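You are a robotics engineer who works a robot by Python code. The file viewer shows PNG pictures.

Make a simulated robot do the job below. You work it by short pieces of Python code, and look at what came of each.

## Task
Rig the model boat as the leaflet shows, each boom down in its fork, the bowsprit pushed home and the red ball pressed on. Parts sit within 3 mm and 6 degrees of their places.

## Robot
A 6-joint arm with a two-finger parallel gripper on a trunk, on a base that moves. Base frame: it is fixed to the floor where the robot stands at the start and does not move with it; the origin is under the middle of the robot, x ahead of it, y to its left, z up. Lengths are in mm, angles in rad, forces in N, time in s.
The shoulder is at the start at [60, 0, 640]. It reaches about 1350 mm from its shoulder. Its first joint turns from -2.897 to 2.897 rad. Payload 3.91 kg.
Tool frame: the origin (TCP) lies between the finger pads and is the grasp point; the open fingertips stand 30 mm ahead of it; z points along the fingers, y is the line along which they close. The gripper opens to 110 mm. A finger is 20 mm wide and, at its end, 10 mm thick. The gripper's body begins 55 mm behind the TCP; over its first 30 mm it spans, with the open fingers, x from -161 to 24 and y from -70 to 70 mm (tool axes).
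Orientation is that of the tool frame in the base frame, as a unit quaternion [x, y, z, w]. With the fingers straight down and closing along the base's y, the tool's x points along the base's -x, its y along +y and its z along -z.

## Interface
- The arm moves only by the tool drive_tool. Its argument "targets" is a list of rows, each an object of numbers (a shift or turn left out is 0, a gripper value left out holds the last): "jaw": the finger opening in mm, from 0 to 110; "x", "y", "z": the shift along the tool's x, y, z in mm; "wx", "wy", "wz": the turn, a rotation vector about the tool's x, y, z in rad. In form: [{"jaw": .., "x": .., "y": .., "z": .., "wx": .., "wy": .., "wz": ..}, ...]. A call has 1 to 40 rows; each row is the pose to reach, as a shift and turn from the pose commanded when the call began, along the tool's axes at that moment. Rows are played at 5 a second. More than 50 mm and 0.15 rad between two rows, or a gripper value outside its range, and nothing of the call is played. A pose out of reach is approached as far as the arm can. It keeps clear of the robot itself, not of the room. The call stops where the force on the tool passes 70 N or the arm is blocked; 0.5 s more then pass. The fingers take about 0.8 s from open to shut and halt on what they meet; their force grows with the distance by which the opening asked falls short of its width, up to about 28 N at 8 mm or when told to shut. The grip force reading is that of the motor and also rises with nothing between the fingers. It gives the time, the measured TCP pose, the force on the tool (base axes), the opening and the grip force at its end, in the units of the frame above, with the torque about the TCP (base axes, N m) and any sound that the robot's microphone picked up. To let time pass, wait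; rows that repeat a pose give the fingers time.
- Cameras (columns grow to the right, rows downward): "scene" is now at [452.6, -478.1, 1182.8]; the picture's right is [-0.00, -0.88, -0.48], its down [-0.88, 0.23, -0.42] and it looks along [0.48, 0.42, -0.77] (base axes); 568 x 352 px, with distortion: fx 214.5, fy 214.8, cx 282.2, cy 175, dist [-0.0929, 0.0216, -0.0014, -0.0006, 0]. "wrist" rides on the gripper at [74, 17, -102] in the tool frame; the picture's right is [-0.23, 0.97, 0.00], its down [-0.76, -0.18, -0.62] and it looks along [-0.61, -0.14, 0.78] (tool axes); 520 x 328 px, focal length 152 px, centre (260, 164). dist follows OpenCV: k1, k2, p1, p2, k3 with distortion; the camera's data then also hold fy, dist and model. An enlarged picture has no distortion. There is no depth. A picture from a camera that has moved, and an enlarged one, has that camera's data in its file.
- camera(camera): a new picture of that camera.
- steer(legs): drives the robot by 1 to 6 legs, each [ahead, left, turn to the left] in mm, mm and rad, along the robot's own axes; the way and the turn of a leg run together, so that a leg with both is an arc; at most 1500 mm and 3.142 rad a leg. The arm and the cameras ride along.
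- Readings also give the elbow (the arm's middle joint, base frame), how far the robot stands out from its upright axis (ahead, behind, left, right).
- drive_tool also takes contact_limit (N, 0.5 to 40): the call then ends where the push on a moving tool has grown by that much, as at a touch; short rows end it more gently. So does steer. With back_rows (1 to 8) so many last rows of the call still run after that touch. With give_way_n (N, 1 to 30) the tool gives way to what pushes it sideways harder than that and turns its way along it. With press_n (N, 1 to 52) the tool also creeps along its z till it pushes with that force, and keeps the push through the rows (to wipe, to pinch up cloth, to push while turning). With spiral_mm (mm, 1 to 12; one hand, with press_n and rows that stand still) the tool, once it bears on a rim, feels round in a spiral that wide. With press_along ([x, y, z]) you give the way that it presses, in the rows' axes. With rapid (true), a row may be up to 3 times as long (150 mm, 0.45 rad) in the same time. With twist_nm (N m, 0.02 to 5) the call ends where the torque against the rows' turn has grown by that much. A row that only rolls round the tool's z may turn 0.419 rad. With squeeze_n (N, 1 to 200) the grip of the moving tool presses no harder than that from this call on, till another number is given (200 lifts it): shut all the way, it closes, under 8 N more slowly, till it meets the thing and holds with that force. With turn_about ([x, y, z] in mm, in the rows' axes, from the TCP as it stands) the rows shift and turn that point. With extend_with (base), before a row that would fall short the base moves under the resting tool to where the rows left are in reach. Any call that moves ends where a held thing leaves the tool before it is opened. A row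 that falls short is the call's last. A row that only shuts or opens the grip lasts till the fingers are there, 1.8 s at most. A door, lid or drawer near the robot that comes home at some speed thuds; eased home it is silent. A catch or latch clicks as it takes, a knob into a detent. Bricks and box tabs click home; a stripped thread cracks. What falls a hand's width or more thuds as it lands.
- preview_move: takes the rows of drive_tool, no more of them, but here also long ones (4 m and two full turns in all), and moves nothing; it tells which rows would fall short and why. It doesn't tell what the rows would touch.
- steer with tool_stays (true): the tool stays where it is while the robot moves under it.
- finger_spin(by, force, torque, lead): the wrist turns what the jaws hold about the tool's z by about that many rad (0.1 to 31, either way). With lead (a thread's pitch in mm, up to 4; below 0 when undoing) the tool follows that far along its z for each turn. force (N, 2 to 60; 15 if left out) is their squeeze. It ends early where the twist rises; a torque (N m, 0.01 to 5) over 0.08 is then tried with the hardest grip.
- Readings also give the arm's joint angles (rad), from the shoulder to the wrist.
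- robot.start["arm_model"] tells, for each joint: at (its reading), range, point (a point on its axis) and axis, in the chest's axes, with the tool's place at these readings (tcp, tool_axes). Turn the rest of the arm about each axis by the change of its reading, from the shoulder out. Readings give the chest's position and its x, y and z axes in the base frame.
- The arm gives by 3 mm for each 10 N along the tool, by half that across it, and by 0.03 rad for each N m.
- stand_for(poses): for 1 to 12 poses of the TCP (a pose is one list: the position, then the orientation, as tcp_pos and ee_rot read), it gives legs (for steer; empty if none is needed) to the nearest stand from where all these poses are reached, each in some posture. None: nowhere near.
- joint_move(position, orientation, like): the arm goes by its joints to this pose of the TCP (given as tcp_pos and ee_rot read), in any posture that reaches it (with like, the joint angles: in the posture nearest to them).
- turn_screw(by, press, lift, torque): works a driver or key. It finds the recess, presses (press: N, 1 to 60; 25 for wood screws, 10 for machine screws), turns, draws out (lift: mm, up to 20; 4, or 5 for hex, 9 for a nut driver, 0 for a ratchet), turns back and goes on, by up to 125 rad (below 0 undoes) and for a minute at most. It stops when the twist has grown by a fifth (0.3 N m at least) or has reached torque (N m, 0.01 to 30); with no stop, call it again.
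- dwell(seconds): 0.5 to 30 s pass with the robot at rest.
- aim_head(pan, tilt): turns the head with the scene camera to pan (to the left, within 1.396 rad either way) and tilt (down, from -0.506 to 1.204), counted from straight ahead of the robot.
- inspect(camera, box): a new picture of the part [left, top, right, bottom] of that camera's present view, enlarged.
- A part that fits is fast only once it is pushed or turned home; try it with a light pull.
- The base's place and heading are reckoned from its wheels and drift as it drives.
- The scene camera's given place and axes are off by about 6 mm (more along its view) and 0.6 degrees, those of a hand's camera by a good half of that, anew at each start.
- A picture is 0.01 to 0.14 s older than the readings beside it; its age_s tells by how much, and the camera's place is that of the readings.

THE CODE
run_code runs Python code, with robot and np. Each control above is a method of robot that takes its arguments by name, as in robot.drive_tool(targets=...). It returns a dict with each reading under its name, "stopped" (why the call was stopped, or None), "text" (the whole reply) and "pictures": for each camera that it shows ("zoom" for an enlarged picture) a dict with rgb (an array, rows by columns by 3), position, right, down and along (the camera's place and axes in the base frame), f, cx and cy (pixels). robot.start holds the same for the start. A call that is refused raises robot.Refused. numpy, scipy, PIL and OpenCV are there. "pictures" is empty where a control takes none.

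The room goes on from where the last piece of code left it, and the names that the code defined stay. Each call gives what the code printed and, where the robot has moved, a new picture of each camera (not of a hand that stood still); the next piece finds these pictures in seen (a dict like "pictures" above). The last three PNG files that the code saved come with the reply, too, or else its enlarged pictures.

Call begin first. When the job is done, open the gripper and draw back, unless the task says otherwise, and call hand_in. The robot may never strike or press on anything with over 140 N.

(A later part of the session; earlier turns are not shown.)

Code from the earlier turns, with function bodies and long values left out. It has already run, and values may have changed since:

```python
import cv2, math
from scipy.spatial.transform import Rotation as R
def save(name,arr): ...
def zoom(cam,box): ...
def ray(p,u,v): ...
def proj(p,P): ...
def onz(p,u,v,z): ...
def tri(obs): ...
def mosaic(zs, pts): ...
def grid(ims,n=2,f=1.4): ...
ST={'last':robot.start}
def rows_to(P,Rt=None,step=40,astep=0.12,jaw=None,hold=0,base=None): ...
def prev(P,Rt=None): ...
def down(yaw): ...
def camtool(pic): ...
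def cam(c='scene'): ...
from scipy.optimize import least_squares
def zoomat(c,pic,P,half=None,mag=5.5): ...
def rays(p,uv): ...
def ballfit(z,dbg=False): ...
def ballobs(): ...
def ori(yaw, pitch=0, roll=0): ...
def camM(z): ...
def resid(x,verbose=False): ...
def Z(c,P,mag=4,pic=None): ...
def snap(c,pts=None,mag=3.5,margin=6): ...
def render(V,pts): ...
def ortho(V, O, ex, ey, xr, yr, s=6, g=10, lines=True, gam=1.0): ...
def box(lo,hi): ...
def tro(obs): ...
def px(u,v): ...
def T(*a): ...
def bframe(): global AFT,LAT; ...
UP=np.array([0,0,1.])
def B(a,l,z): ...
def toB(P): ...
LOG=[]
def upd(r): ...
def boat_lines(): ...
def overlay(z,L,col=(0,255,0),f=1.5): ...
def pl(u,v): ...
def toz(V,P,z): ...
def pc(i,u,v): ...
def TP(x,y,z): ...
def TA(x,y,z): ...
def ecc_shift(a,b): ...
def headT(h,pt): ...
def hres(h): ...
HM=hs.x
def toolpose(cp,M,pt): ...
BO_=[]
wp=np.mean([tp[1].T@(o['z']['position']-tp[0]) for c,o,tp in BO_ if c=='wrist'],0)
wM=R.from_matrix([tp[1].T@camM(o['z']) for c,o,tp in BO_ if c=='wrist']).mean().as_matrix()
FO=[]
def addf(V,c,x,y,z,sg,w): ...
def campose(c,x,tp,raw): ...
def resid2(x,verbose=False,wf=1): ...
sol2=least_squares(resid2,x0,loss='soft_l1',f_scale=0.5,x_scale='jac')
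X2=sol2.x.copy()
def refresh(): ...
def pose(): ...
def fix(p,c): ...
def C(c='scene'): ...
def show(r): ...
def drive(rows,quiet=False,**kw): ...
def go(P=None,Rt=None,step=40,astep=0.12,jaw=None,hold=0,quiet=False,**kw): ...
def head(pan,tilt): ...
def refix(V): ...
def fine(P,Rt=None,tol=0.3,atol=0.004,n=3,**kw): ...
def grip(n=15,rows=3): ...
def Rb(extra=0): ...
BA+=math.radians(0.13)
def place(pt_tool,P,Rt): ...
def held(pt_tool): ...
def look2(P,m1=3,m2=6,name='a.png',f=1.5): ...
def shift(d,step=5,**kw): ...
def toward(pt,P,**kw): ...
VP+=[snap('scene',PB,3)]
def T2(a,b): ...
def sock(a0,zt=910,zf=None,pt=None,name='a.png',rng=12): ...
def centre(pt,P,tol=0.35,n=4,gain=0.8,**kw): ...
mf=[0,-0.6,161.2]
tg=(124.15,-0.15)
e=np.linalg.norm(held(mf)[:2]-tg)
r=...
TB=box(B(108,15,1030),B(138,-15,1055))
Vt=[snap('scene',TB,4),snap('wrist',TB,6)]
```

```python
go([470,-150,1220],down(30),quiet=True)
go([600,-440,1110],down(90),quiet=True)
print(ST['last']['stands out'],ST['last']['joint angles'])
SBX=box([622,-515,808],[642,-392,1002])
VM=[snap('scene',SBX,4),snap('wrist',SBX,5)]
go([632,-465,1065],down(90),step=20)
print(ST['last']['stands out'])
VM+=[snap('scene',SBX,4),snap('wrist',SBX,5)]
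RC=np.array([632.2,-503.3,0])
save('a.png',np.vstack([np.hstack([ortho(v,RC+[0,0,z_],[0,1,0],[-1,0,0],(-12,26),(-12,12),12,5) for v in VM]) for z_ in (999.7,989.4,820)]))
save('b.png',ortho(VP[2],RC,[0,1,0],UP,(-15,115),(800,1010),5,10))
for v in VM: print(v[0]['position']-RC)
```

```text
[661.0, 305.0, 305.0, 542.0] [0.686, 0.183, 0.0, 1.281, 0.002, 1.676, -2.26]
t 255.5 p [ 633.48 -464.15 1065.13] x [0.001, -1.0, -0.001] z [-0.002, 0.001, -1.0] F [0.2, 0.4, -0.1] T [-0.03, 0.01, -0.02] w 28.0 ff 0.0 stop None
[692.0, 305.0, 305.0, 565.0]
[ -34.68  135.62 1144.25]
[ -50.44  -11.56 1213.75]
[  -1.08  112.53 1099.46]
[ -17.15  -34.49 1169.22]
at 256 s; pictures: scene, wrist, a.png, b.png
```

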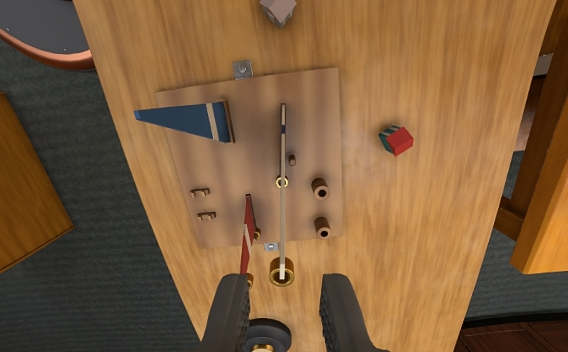

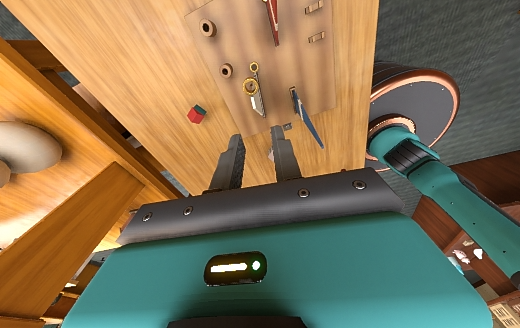

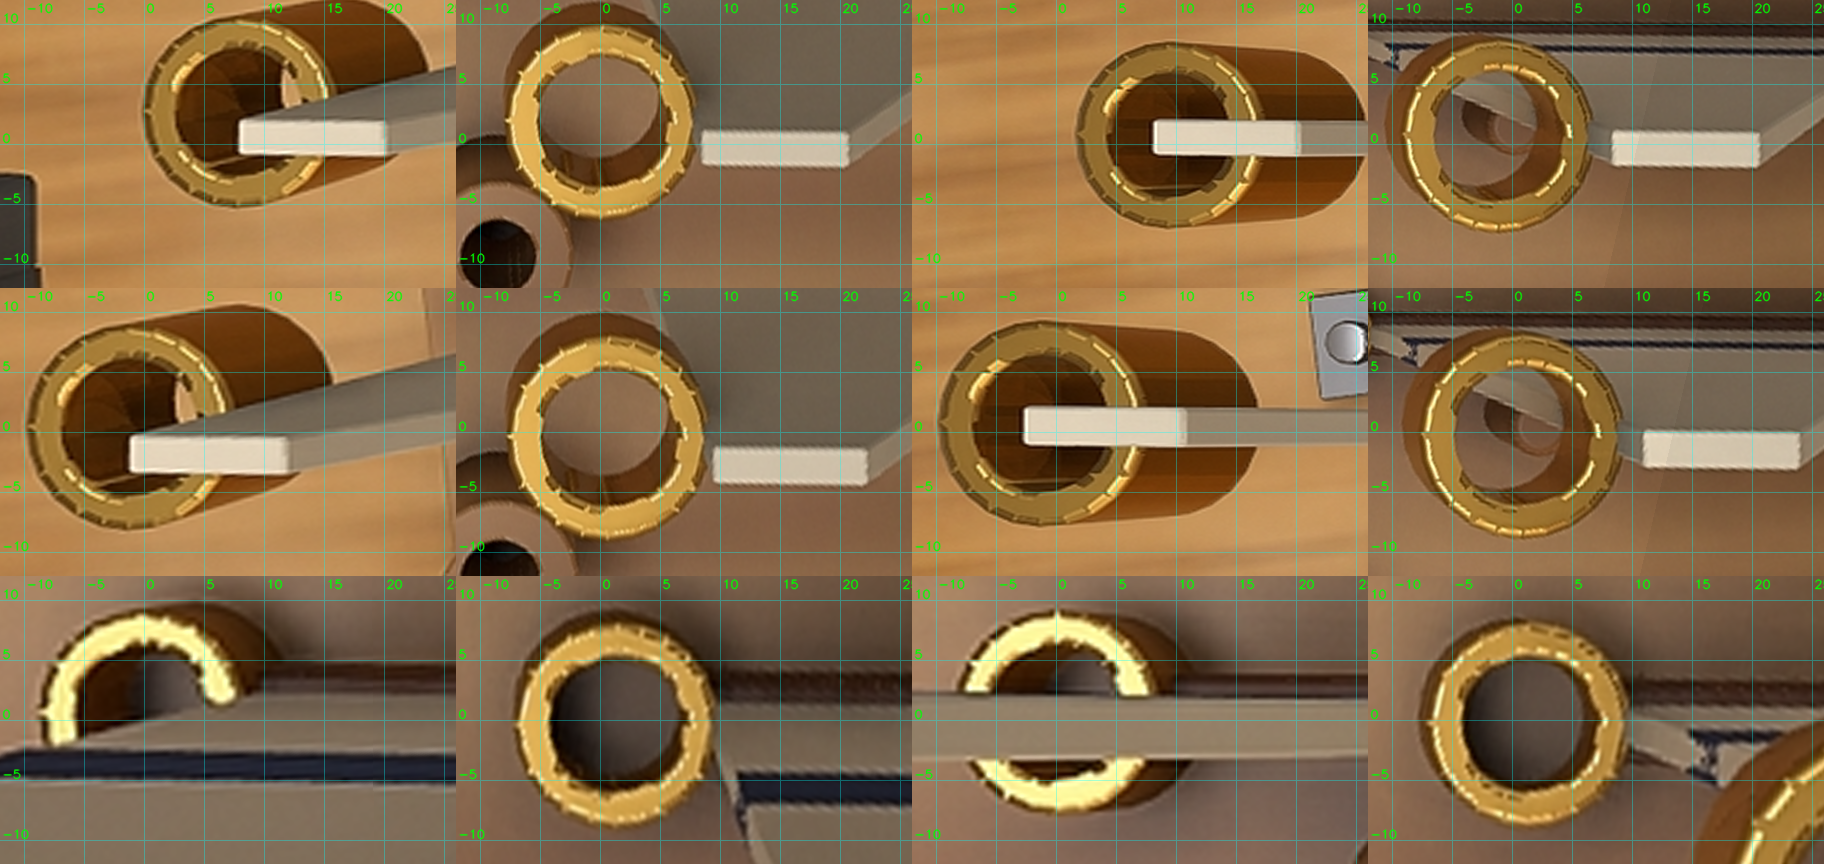

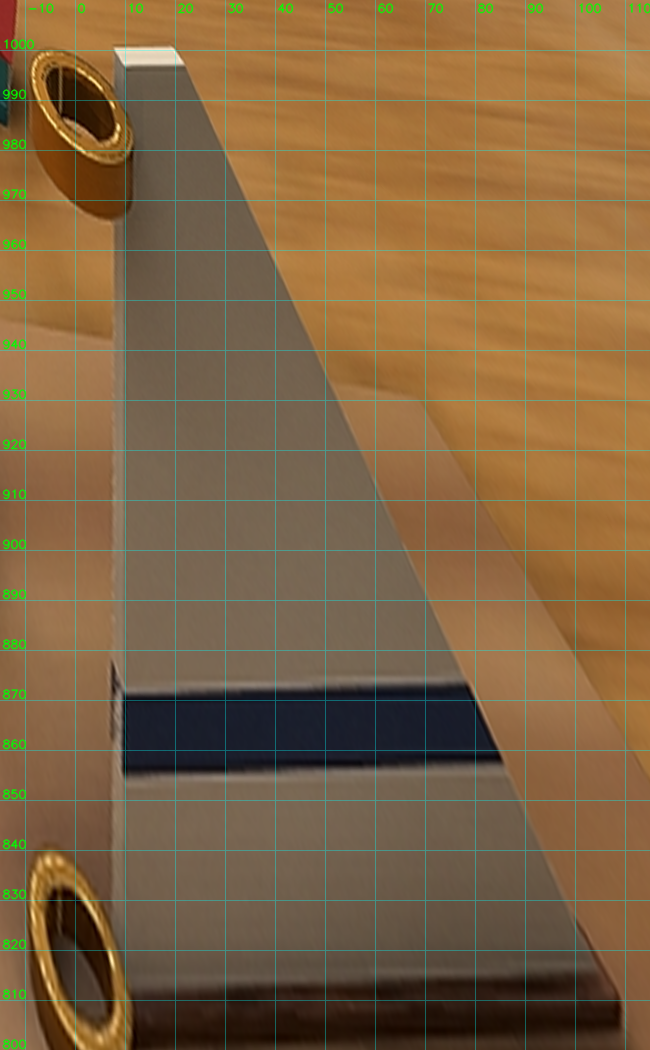

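```python
print(ST['head'],ST['last']['head pan, tilt'],ST['last']['tcp_pos'],pose()[0],(R.from_quat(ST['last']['ee_rot']).inv()*pose()[1]).as_rotvec()*1e3)
print([l for t in LOG[-60:] for l in t.split('\n') if l.startswith('head')][::4])
def fingers(name='a.png'):
    w=ST['last']['grip_width']/2
    FB=np.array([TP(x,y,z) for x in(-12,12) for y in (-w-12,w+12) for z in (20,35)])
    VF=[snap('scene',FB,4),snap('wrist',FB,6)]
    ims=[ortho(VF[0],TP(-10,0,0),TA(0,1,0),TA(0,0,1),(-30,30),(18,36),22,5,gam=0.7),ortho(VF[1],TP(10,0,0),TA(0,1,0),TA(0,0,1),(-30,30),(18,36),22,5,gam=0.7)]
    save(name,np.vstack(ims));return VF
VF=fingers()
w=VF[1][0];print(pose()[1].inv().apply(w['raw'][0]-pose()[0])-wp,R.from_matrix(pose()[1].as_matrix().T@w['raw'][1]@wM.T).as_rotvec()*1e3)
```

```text
[-0.002, 0.351] [-0.002, 0.351] [632.9, -463.8, 1065.3] [ 633.48 -464.15 1065.13] [-1.69 -1.01 -0.88]
['head pan, tilt: [-0.002, 0.351]', 'head pan, tilt: [-0.002, 0.351]', 'head pan, tilt: [-0.002, 0.351]', 'head pan, tilt: [-0.002, 0.351]', 'head pan, tilt: [-0.002, 0.351]', 'head pan, tilt: [-0.002, 0.351]']
[-0.13 -1.01 -0.25] [ 0.15  2.41 -0.77]
at 256 s; pictures: a.png
```

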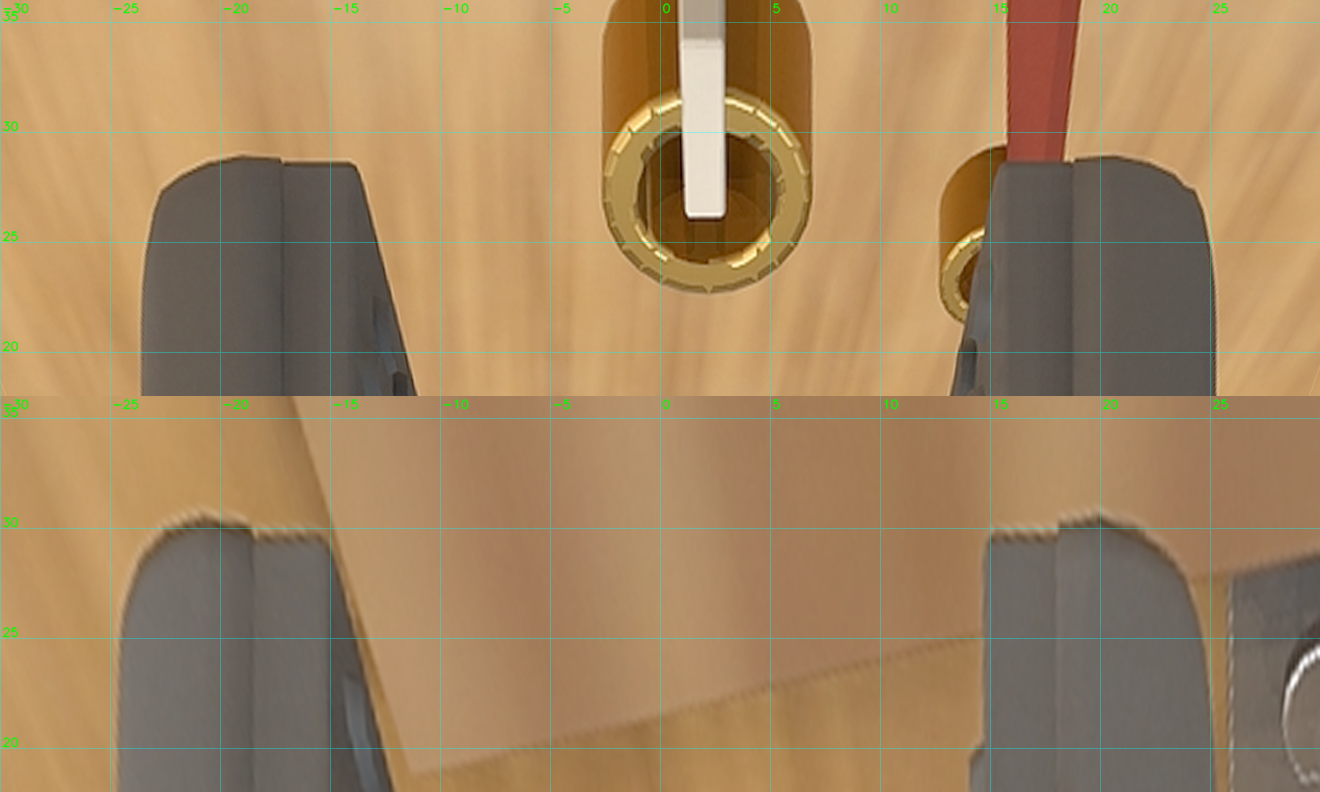

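```python
shift([0,0,30],quiet=True)
ims=[]
def fing_scene():
    w=ST['last']['grip_width']/2
    FB=np.array([TP(x,y,z) for x in(-12,12) for y in (-w-12,w+12) for z in (20,35)])
    V=snap('scene',FB,4)
    return ortho(V,TP(-10,0,0),TA(0,1,0),TA(0,0,1),(-30,30),(23,34),22,5,gam=0.7)
for yw in (90,30,-40,-90,0,90):
    go(None,down(yw),quiet=True);ims.append(fing_scene());print(yw,ST['head'])
save('a.png',np.vstack(ims))
```

```text
90 [-0.002, 0.351]
30 [-0.002, 0.351]
-40 [-0.002, 0.351]
-90 [-0.002, 0.351]
0 [-0.002, 0.351]
90 [-0.002, 0.351]
at 271 s; pictures: scene, wrist, a.png
```

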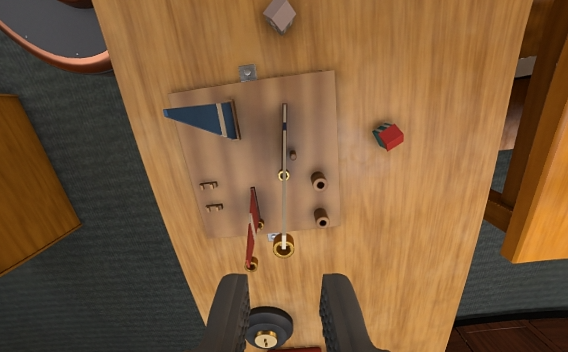

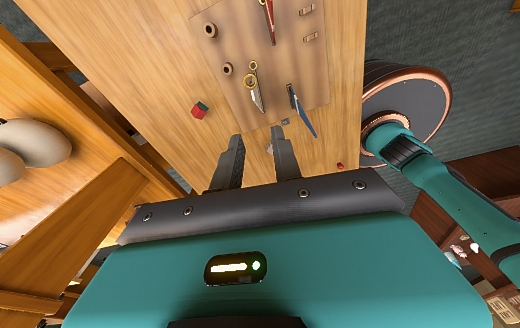

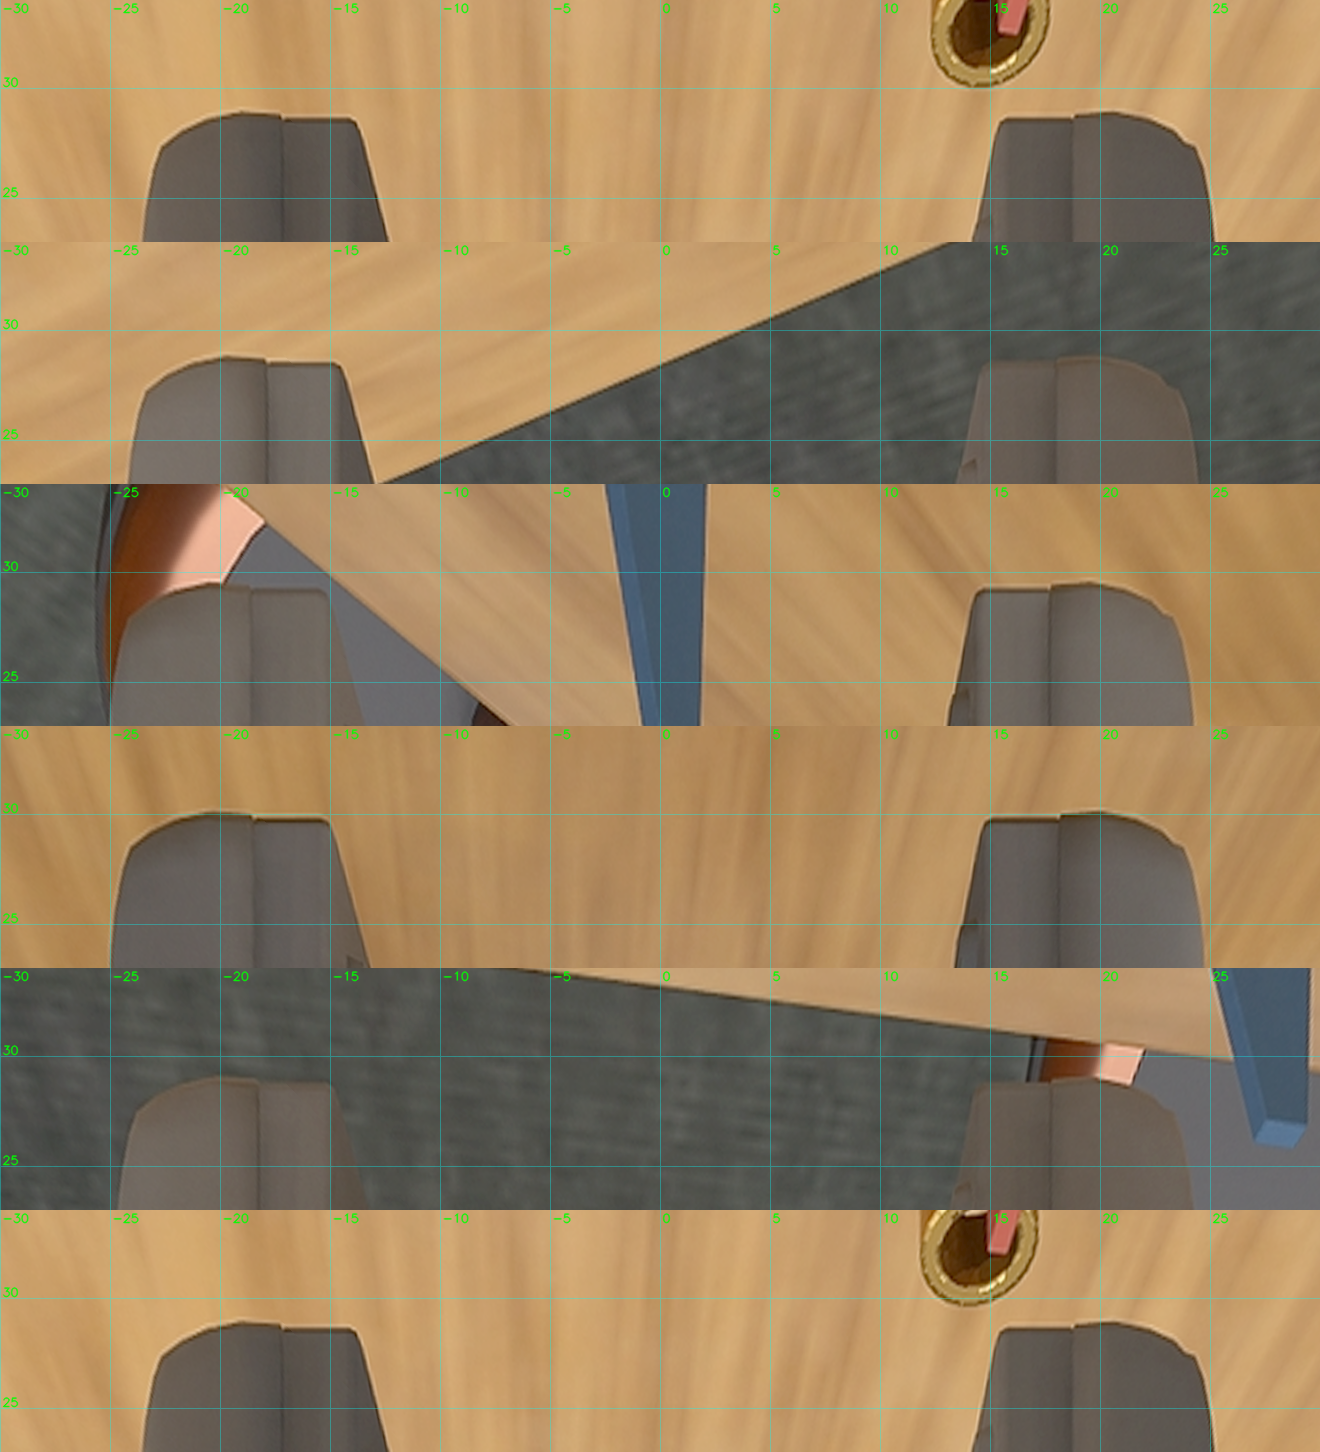

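```python
WOFF=np.array([0.51,0.56,0])
def campose(c,x,tp,raw,woff=None):
    if c=='scene': cp,M=raw;k=0;cp=cp+(WOFF if woff is None else woff)
    else: cp,M=tp[0]+tp[1]@wp,tp[1]@wM;k=6
    return cp+M@x[k:k+3],M@R.from_rotvec(x[k+3:k+6]).as_matrix()
def resid3(x,verbose=False):
    out=[]
    for c,o,tp in BO_:
        pos,M2=campose(c,x,tp,(o['z']['position'],camM(o['z'])))
        v=M2.T@(x[12:15]-pos);d=np.linalg.norm(v);e=v-o['a']*d;ed=d-x[15+(c=='wrist')]/np.sin(o['th'])
        out+=list(e)+[ed*0.1]
        if verbose: print(c,e,round(ed,2))
    for c,a,sx,sg,w in FO:
        pos,M2=campose(c,x,(np.zeros(3),np.eye(3)),headT(HM,(-0.002,0.353)),down(-90).inv().apply(WOFF))
        P=np.array([sx*x[17],x[18]+sg*(w*x[21]/2+x[19]),x[20]]);v=M2.T@(P-pos);e=v-a*np.linalg.norm(v)
        out+=list(e*2)
    out+=[(x[17]-9.7)*.5,x[18]*.3,(x[20]-29.8)*.5,(x[21]-1)*20]
    return np.array(out)
sol3=least_squares(resid3,X2,loss='soft_l1',f_scale=0.3,x_scale='jac')
print(sol2.cost,sol3.cost,np.round(sol3.x,4).tolist());print(resid3(sol3.x)[:len(BO_)*4].reshape(-1,4).std(0))
X2=sol3.x.copy()
def refix(V):
    out=[]
    for z in V:
        q=dict(z);tp=(z['pose'][0],z['pose'][1].as_matrix());pos,M2=campose(z['c'],X2,tp,z['raw']);q['position']=pos;q['right'],q['down'],q['along']=M2.T;out.append(q)
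    return out
VM=[refix(v) for v in VM]
save('a.png',np.vstack([np.hstack([ortho(v,RC+[0,0,z_],[0,1,0],[-1,0,0],(-12,26),(-12,12),12,5) for v in VM]) for z_ in (999.7,990.3,821)]))
```

```text
1.8619345716883349 0.48435473467673174 [-2.0475, 3.1275, -1.8647, 0.0022, 0.0017, -0.0029, 1.1849, 1.9759, -1.678, -0.0033, 0.0044, 0.0018, 422.8768, -160.3428, 814.4815, 9.6958, 9.6609, 9.602, 0.0902, 4.2253, 29.6045, 1.0001]
[0.09 0.1  0.03 0.08]
at 271 s; pictures: a.png
```

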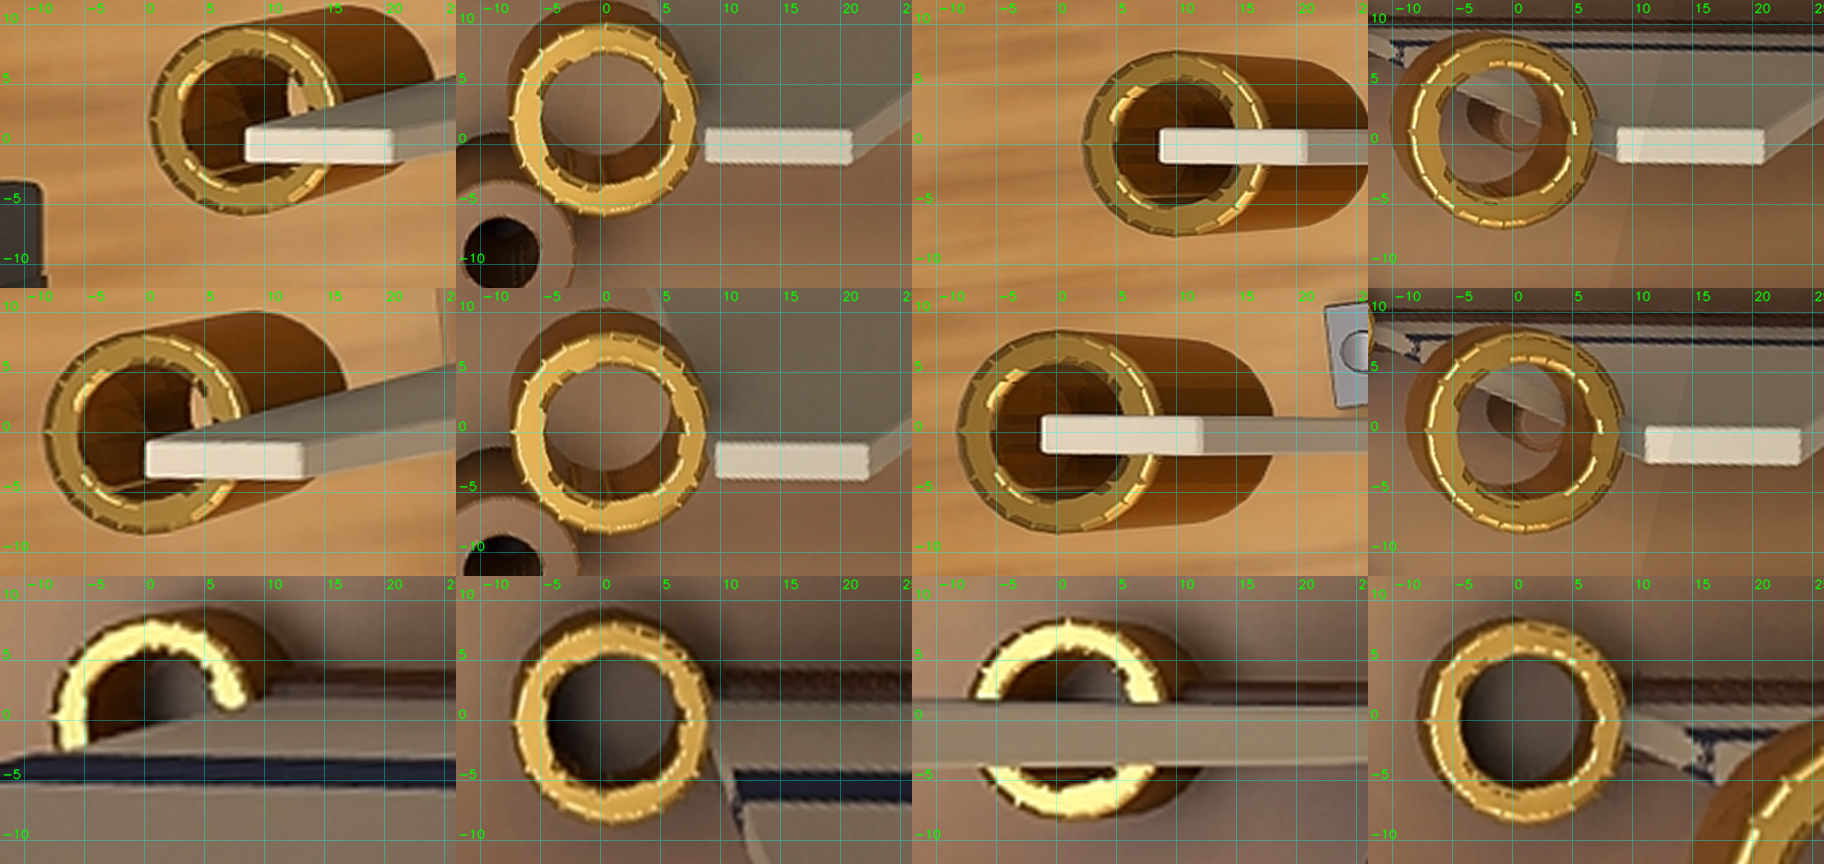

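```python
RC=np.array([632.3,-502.5,0])
save('a.png',np.vstack([ortho(v,RC+[0,0,815],[0,1,0],[-1,0,0],(-12,115),(-10,10),12,5) for v in VM]))
Rm=down(90.3)
Pg=RC+[-0.15,35,962]
go(Pg+[0,0,80],Rm,step=20,jaw=20,quiet=True)
go(Pg+[0,0,30],Rm,step=8,contact_limit=2.5)
go(Pg,Rm,step=5,contact_limit=2.5,hold=1)
for z_ in (809,991): print(pose()[1].inv().apply(RC+[0,0,z_]-pose()[0]))
```

```text
t 275.1 p [ 631.7  -467.58  992.06] x [0.012, -1.0, 0.003] z [0.004, -0.003, -1.0] F [0.3, -0.6, 1.2] T [-0.04, 0.0, -0.04] w 20.0 ff 0.2 stop None
t 277.0 p [ 632.28 -467.32  962.3 ] x [0.003, -1.0, 0.001] z [-0.007, -0.001, -1.0] F [0.5, -0.6, -0.6] T [0.01, -0.01, 0.03] w 20.0 ff 0.1 stop None
[ 34.99  -1.   153.34]
[ 35.22   0.3  -28.66]
at 277 s; pictures: scene, wrist, a.png
```

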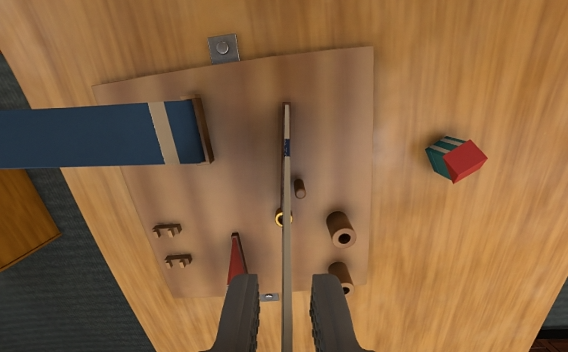

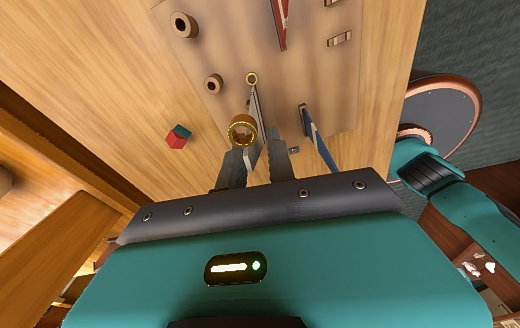

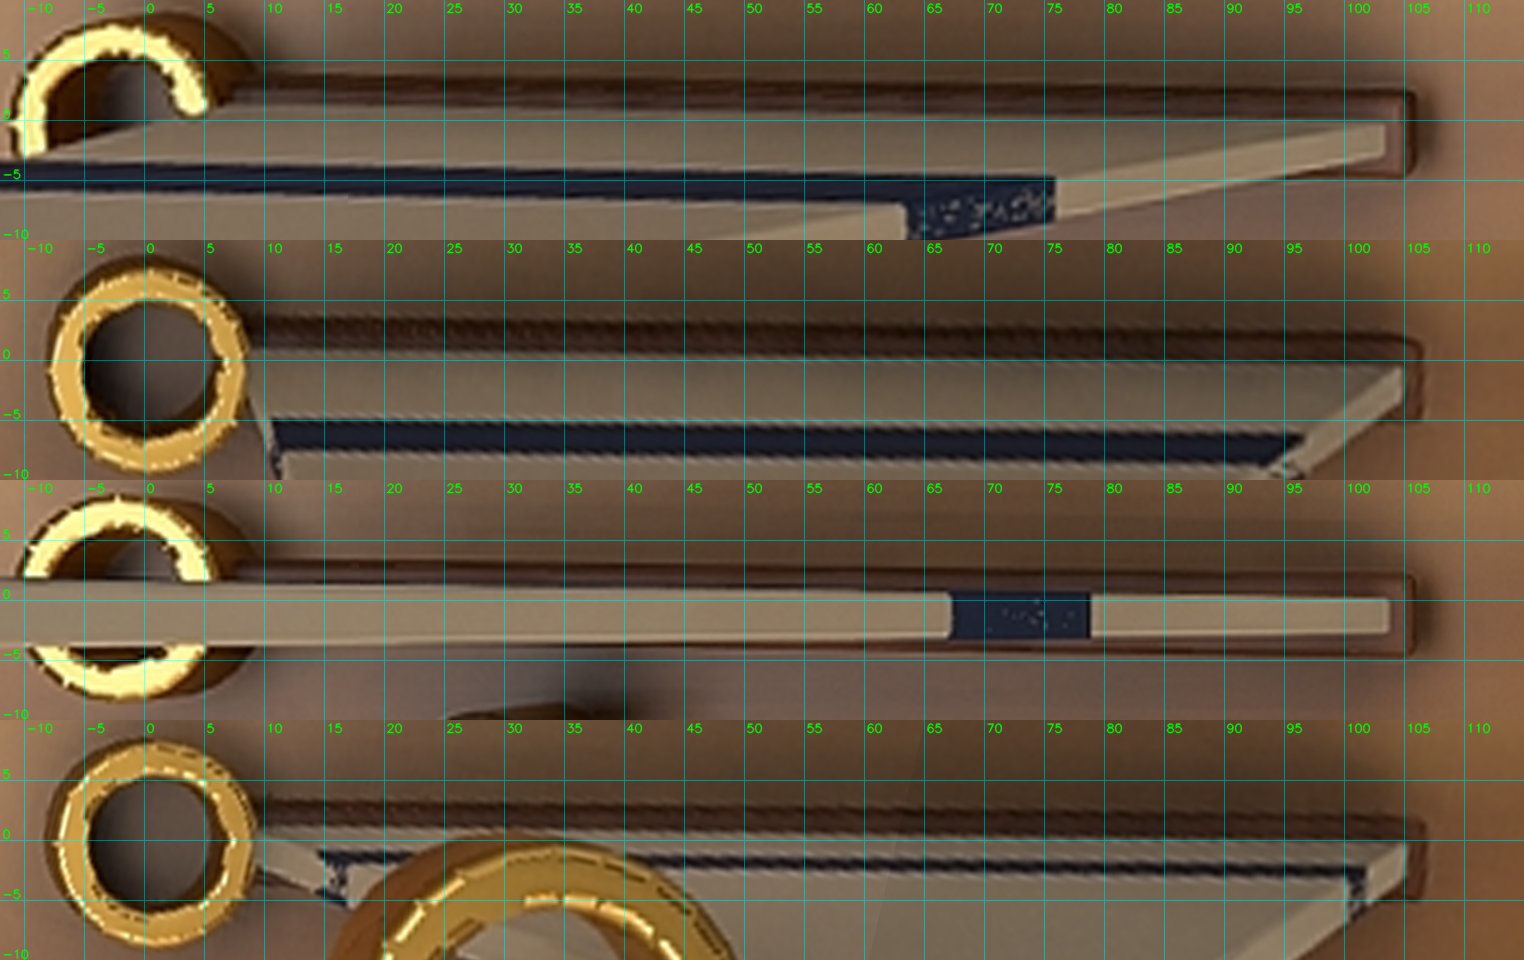

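```python
go([632.75,-467.5,962.2],down(89.3),hold=1)
drive([{'jaw':14},{'jaw':9},{'jaw':9}],quiet=True)
grip(28)
p,Rc=pose();print([Rc.inv().apply(RC+[0,0,z_]-p) for z_ in (809,991)])
shift([0,0,25],step=5,contact_limit=5)
def sail_in_hand(xr,zu,zl,xb,name='a.png'):
    Vw=snap('wrist',np.array([TP(x,y,z) for x in(xr-10,xr+10) for y in (-10,10) for z in (zu,zl)]+[TP(xb,0,zl)]),6)
    Vs=snap('scene',np.array([TP(x,y,z) for x in(xr+10,xb-5) for y in (-10,10) for z in (zl,zl+12)]),5)
    ex,ey=TA(1,0,0),TA(0,-1,0)
    top=np.hstack([ortho(Vw,TP(xr,0,zu),ex,ey,(-12,12),(-12,12),20,2),ortho(Vw,TP(xr,0,zl),ex,ey,(-12,12),(-12,12),20,2),ortho(Vs,TP(xr,0,zl),ex,ey,(-12,12),(-12,12),20,2),ortho(Vs,TP(xb,0,zl+6),ex,ey,(-12,12),(-12,12),20,2)])
    save(name,top);return Vw,Vs
_=sail_in_hand(35,-28.7,141.3,-71)
```

```text
t 277.8 p [ 633.3  -467.26  961.99] x [-0.012, -1.0, -0.0] z [-0.002, 0.0, -1.0] F [0.3, -0.5, -0.6] T [-0.04, 0.06, -0.01] w 20.0 ff 0.0 stop None
t 279.7 p [ 632.95 -468.18  962.28] x [-0.012, -1.0, -0.003] z [0.004, 0.003, -1.0] F [0.11, 0.01, 0.01] T [-0.03, -0.01, -0.01] w 2.4 ff 28.2 stop None
[array([ 34.77,   0.81, 153.18]), array([ 34.24,   0.12, -28.82])]
t 281.4 p [ 632.76 -467.88  987.79] x [-0.012, -1.0, -0.003] z [0.004, 0.003, -1.0] F [0.8, -0.4, 0.4] T [0.02, -0.01, 0.02] w 2.4 ff 28.0 stop None
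at 281 s; pictures: scene, wrist, a.png
```

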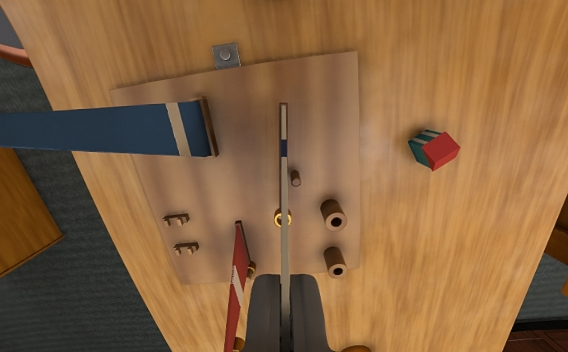

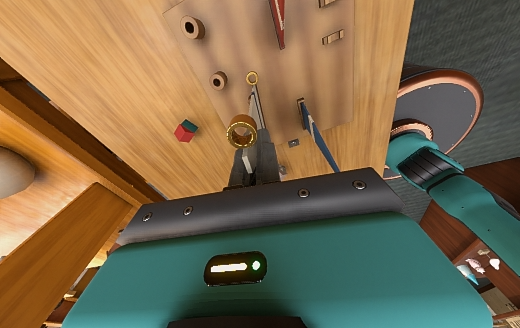

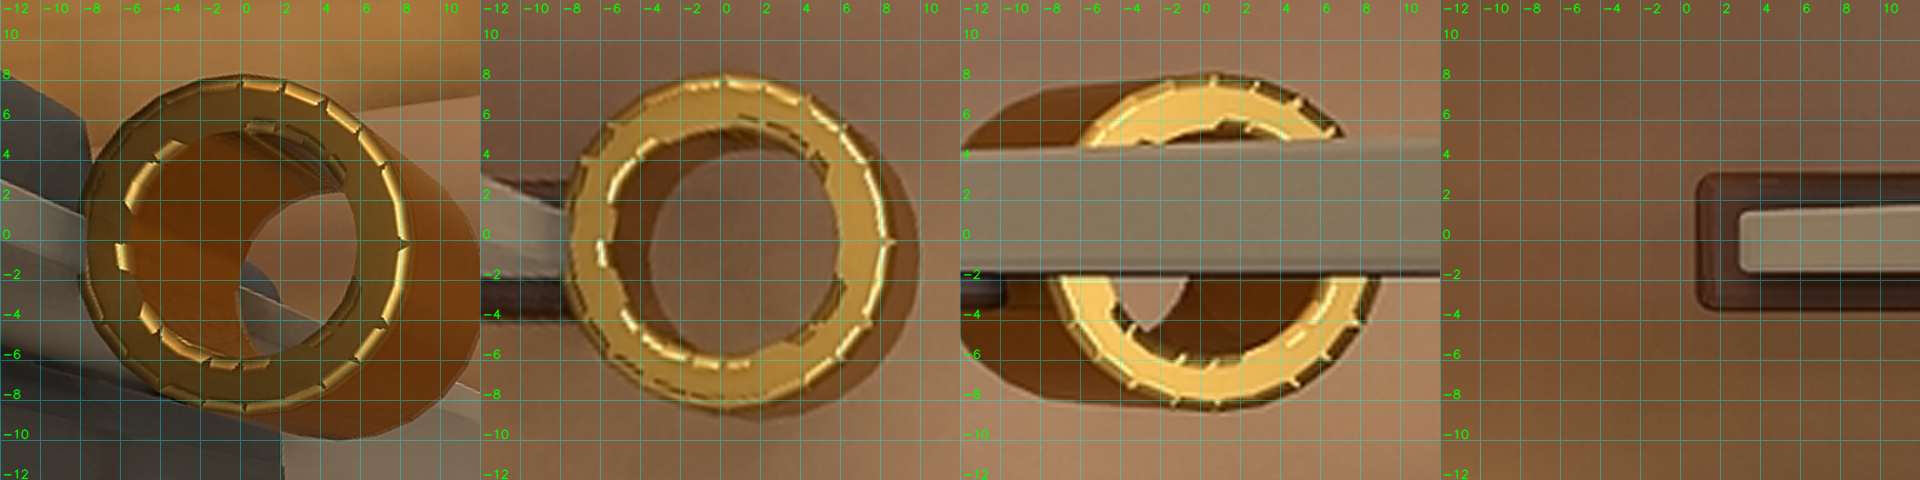

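```python
ur=[35.1,0.15,-28.7];lr=[35.3,0.1,152.6];be=[-70.2,0.1,152.6]
def Ra(extra=0): return down(90-math.degrees(BA)+extra)
go([633,-468,1175],None,step=30,quiet=True)
go([470,-250,1265],Ra(),step=30,quiet=True)
go([445,-70,1293],Ra(),step=30)
print(held(lr),held(be),ST['last']['joint angles'])
TB=box(B(-12,12,1120),B(12,-12,1135))
Vt=[snap('scene',TB,6)]
go(B(20,25,1294),Ra(),step=20)
print(held(lr),held(be),ST['last']['joint angles'])
Vt+=[snap('scene',TB,6),snap('wrist',TB,6)]
Vd=[snap('scene',box(B(-10,12,905),B(135,-12,925)),6),snap('wrist',box(B(-110,12,885),B(135,-12,925)),6)]
save('a.png',np.hstack([ortho(v,B(0,0,1131),AFT,LAT,(-12,12),(-12,12),20,2) for v in Vt]))
save('b.png',np.vstack([ortho(Vd[0],B(0,0,920.5),AFT,LAT,(-15,135),(-12,12),12,5),ortho(Vd[1],B(0,0,920.5),AFT,LAT,(-15,135),(-12,12),12,5),ortho(Vd[1],B(0,0,894.8),AFT,LAT,(-135,15),(-12,12),12,5)]))
```

```text
t 288.5 p [ 443.7   -70.57 1291.26] x [-0.169, -0.986, 0.002] z [0.005, -0.003, -1.0] F [0.4, 0.1, -0.1] T [0.01, 0.0, 0.01] w 2.4 ff 27.5 stop None
[-190.6    -0.21 1138.73] [ -85.1    -0.15 1138.52] [0.182, -0.232, 0.0, 1.374, -0.003, 1.993, -1.583]
t 290.8 p [ 448.96  106.27 1293.31] x [-0.169, -0.986, -0.001] z [-0.003, 0.002, -1.0] F [-0.4, 0.8, -0.1] T [0.0, 0.0, 0.0] w 2.4 ff 27.8 stop None
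[ -14.95   25.92 1140.67] [  90.55   25.97 1140.8 ] [-0.267, -0.208, 0.0, 1.349, 0.002, 2.002, -1.133]
at 291 s; pictures: scene, wrist, a.png, b.png
```

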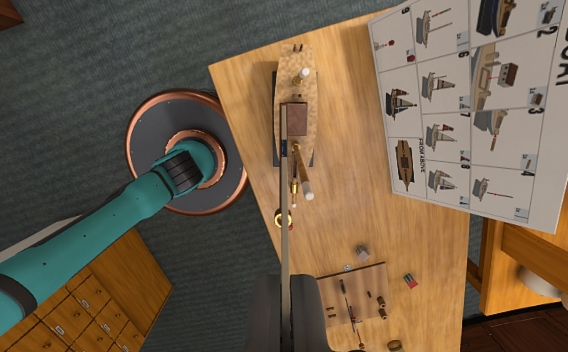

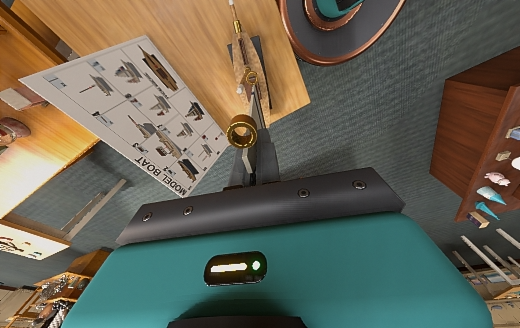

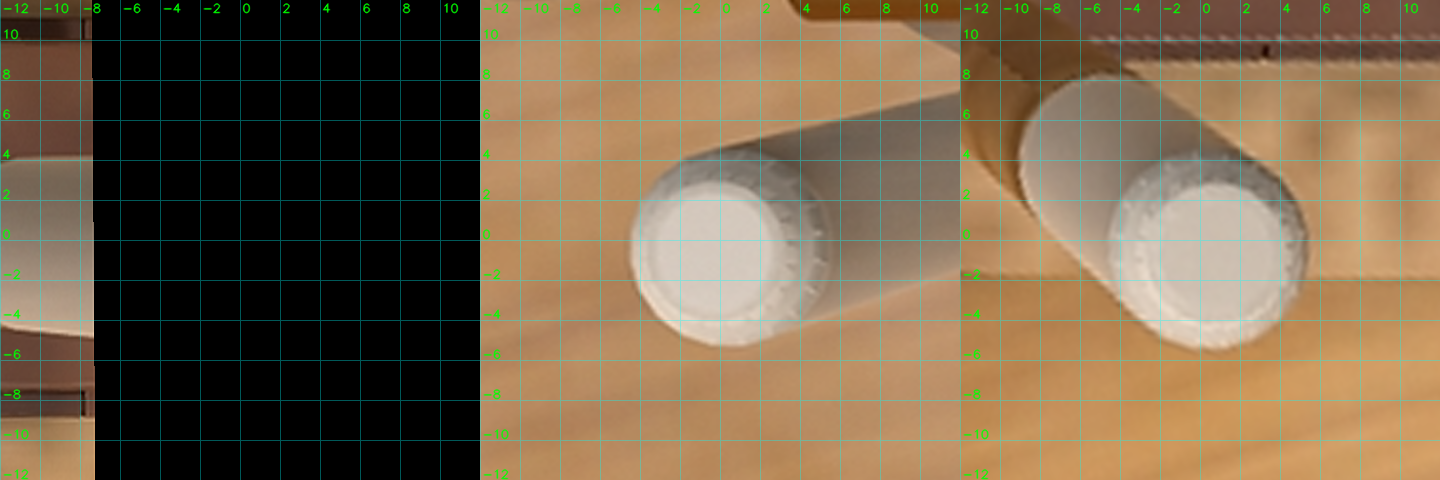

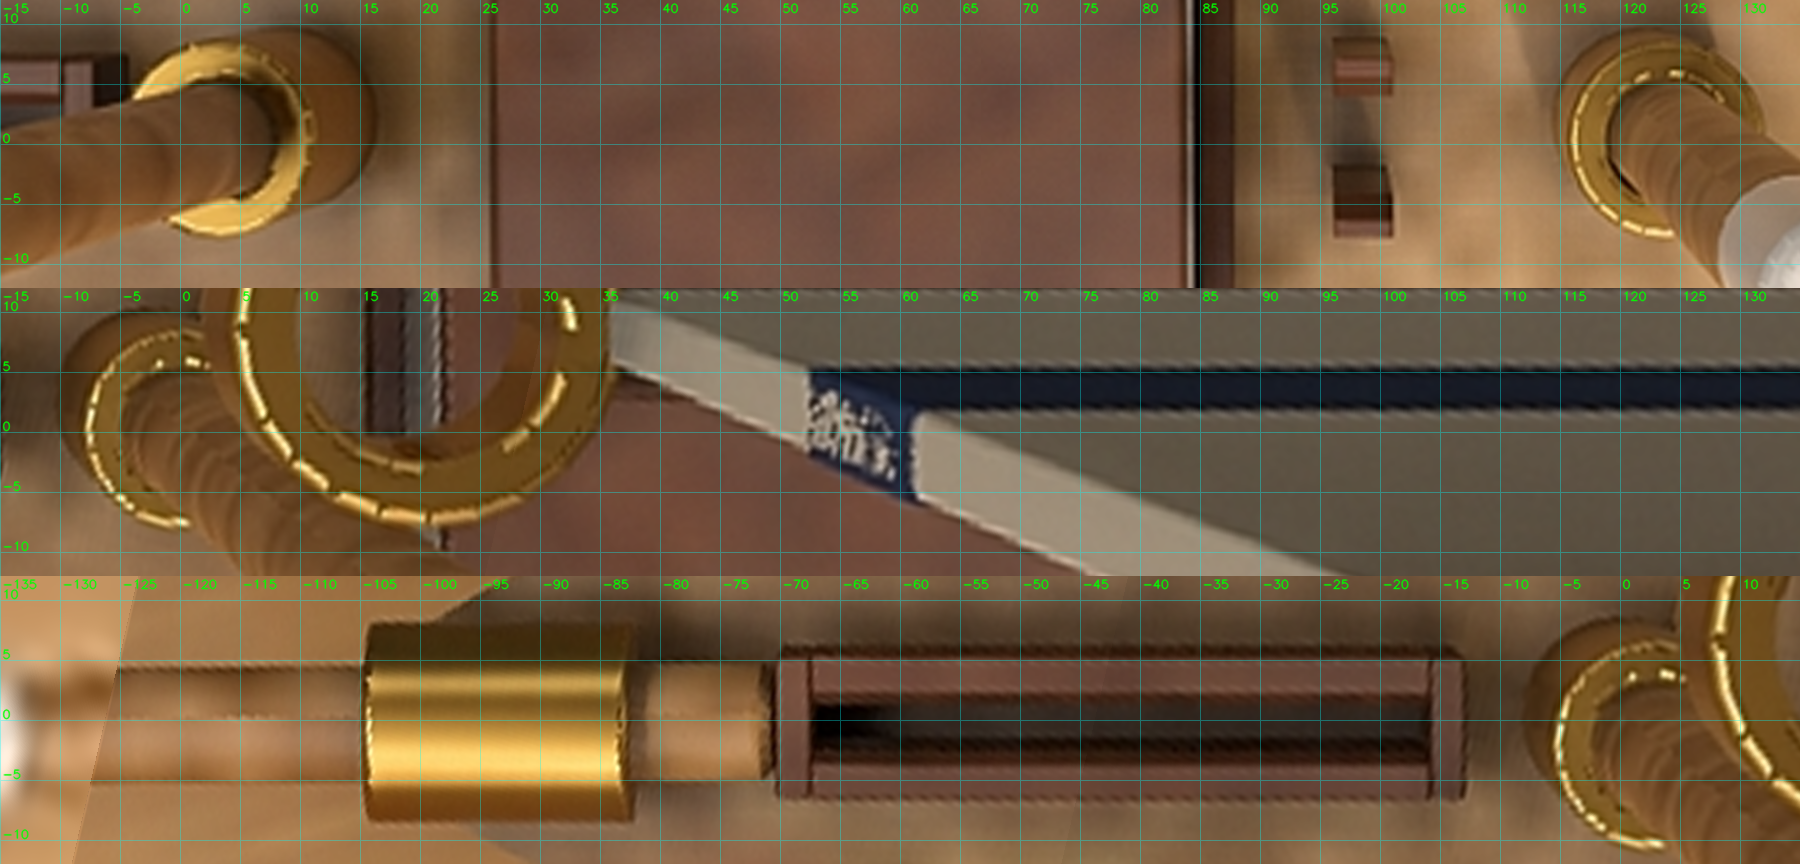

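```python
mt=(0.55,-0.35)
go(place(lr,B(*mt,1138),Ra()),Ra(),step=8,hold=1);print(held(lr),held(ur),held(be))
centre(lr,B(*mt,1135.5))
def ringcheck(a0,zt,ring,name='a.png'):
    bx=box(B(a0-12,12,zt-3),B(a0+12,-12,zt+18))
    Vs=[snap('scene',bx,6),snap('wrist',bx,6)]
    zr=TP(*ring)[2]
    save(name,np.hstack([ortho(v,B(a0,0,z_),AFT,LAT,(-12,12),(-12,12),20,2) for z_ in (zt,zr) for v in Vs]));return Vs
lrt=[35.3,0.1,140.6]
Vs=ringcheck(0,1132.7,lrt);print(held(lr),held(ur),held(be))
```

```text
t 292.2 p [ 478.11  117.51 1291.11] x [-0.17, -0.985, 0.0] z [0.003, -0.001, -1.0] F [0.1, -1.0, 0.3] T [-0.02, -0.04, 0.0] w 2.4 ff 28.3 stop None
[   0.88   -1.78 1138.51] [   1.09   -1.19 1319.81] [ 106.38   -1.77 1138.5 ]
  [   0.17   -0.38 1135.68]
  [   0.13   -0.38 1135.51]
  [   0.77   -0.56 1135.41]
[   0.77   -0.56 1135.41] [   0.99    0.01 1316.71] [ 106.27   -0.55 1135.4 ]
at 294 s; pictures: scene, wrist, a.png
```

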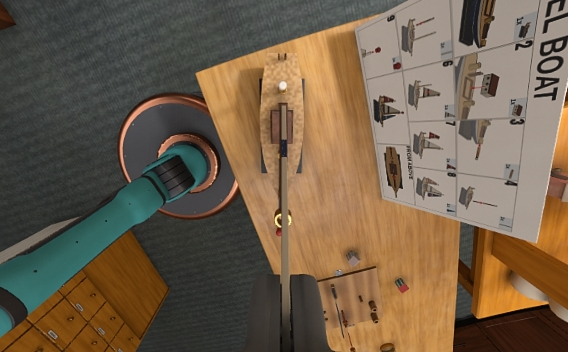

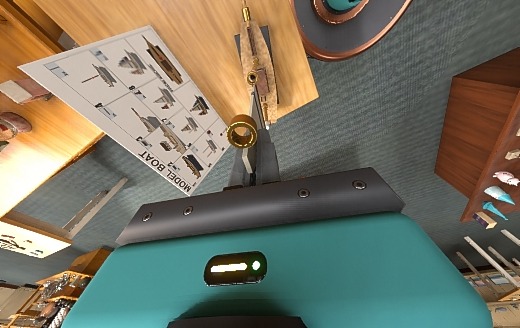

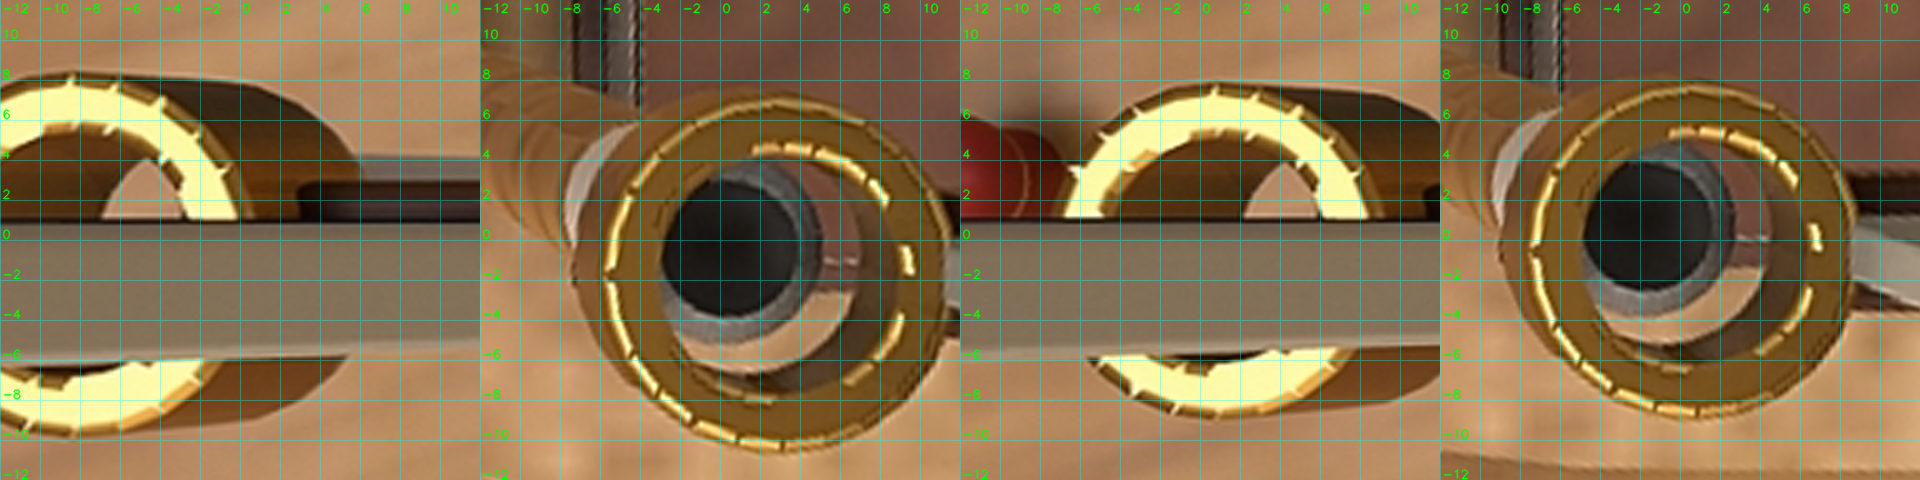

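```python
r=shift(-0.2*AFT+[0,0,-18],step=1,contact_limit=2.5,hold=1);print(held(lr),held(ur),held(be))
if not r['stopped']:
    for z_ in (1080,1040,1005,985):
        r=toward(lr,B(0.5,-0.2,z_),step=3,contact_limit=3,hold=1);print(held(lr),held(ur),held(be))
        if r['stopped']: break
Vs=ringcheck(0,1132.7,ur)
```

```text
t 298.7 p [ 476.12  117.71 1270.6 ] x [-0.17, -0.985, -0.0] z [0.003, -0.0, -1.0] F [1.2, -0.4, -0.7] T [-0.01, 0.01, 0.0] w 2.4 ff 28.3 stop None
[   0.76    0.18 1118.  ] [   0.95    0.8  1299.3 ] [ 106.26    0.2  1118.  ]
t 301.8 p [ 476.81  116.71 1232.59] x [-0.17, -0.985, -0.0] z [0.003, -0.0, -1.0] F [-0.7, 0.7, 0.2] T [0.01, -0.01, -0.02] w 2.4 ff 28.1 stop None
[  -0.09   -0.63 1079.99] [   0.08   -0.06 1261.29] [ 105.41   -0.61 1080.  ]
t 305.1 p [ 476.31  117.41 1192.32] x [-0.17, -0.985, 0.0] z [0.003, -0.001, -1.0] F [-0.1, 0.3, 0.0] T [0.04, 0.0, 0.0] w 2.4 ff 28.2 stop None
[   0.46   -0.03 1039.72] [   0.69    0.56 1221.02] [ 105.96   -0.01 1039.7 ]
t 308.0 p [ 476.29  117.01 1157.22] x [-0.17, -0.985, 0.0] z [0.002, -0.001, -1.0] F [-0.2, 0.0, 0.8] T [0.0, -0.03, -0.02] w 2.4 ff 27.5 stop None
[   0.06    0.03 1004.62] [   0.29    0.5  1185.92] [ 105.56    0.04 1004.6 ]
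t 309.8 p [ 476.81  117.11 1138.19] x [-0.17, -0.985, -0.0] z [0.003, -0.0, -1.0] F [0.0, -0.1, -0.7] T [-0.02, 0.0, -0.01] w 2.4 ff 27.6 stop None
[  0.3   -0.56 985.59] [   0.48    0.02 1166.89] [105.8   -0.54 985.6 ]
at 310 s; pictures: scene, wrist, a.png
```

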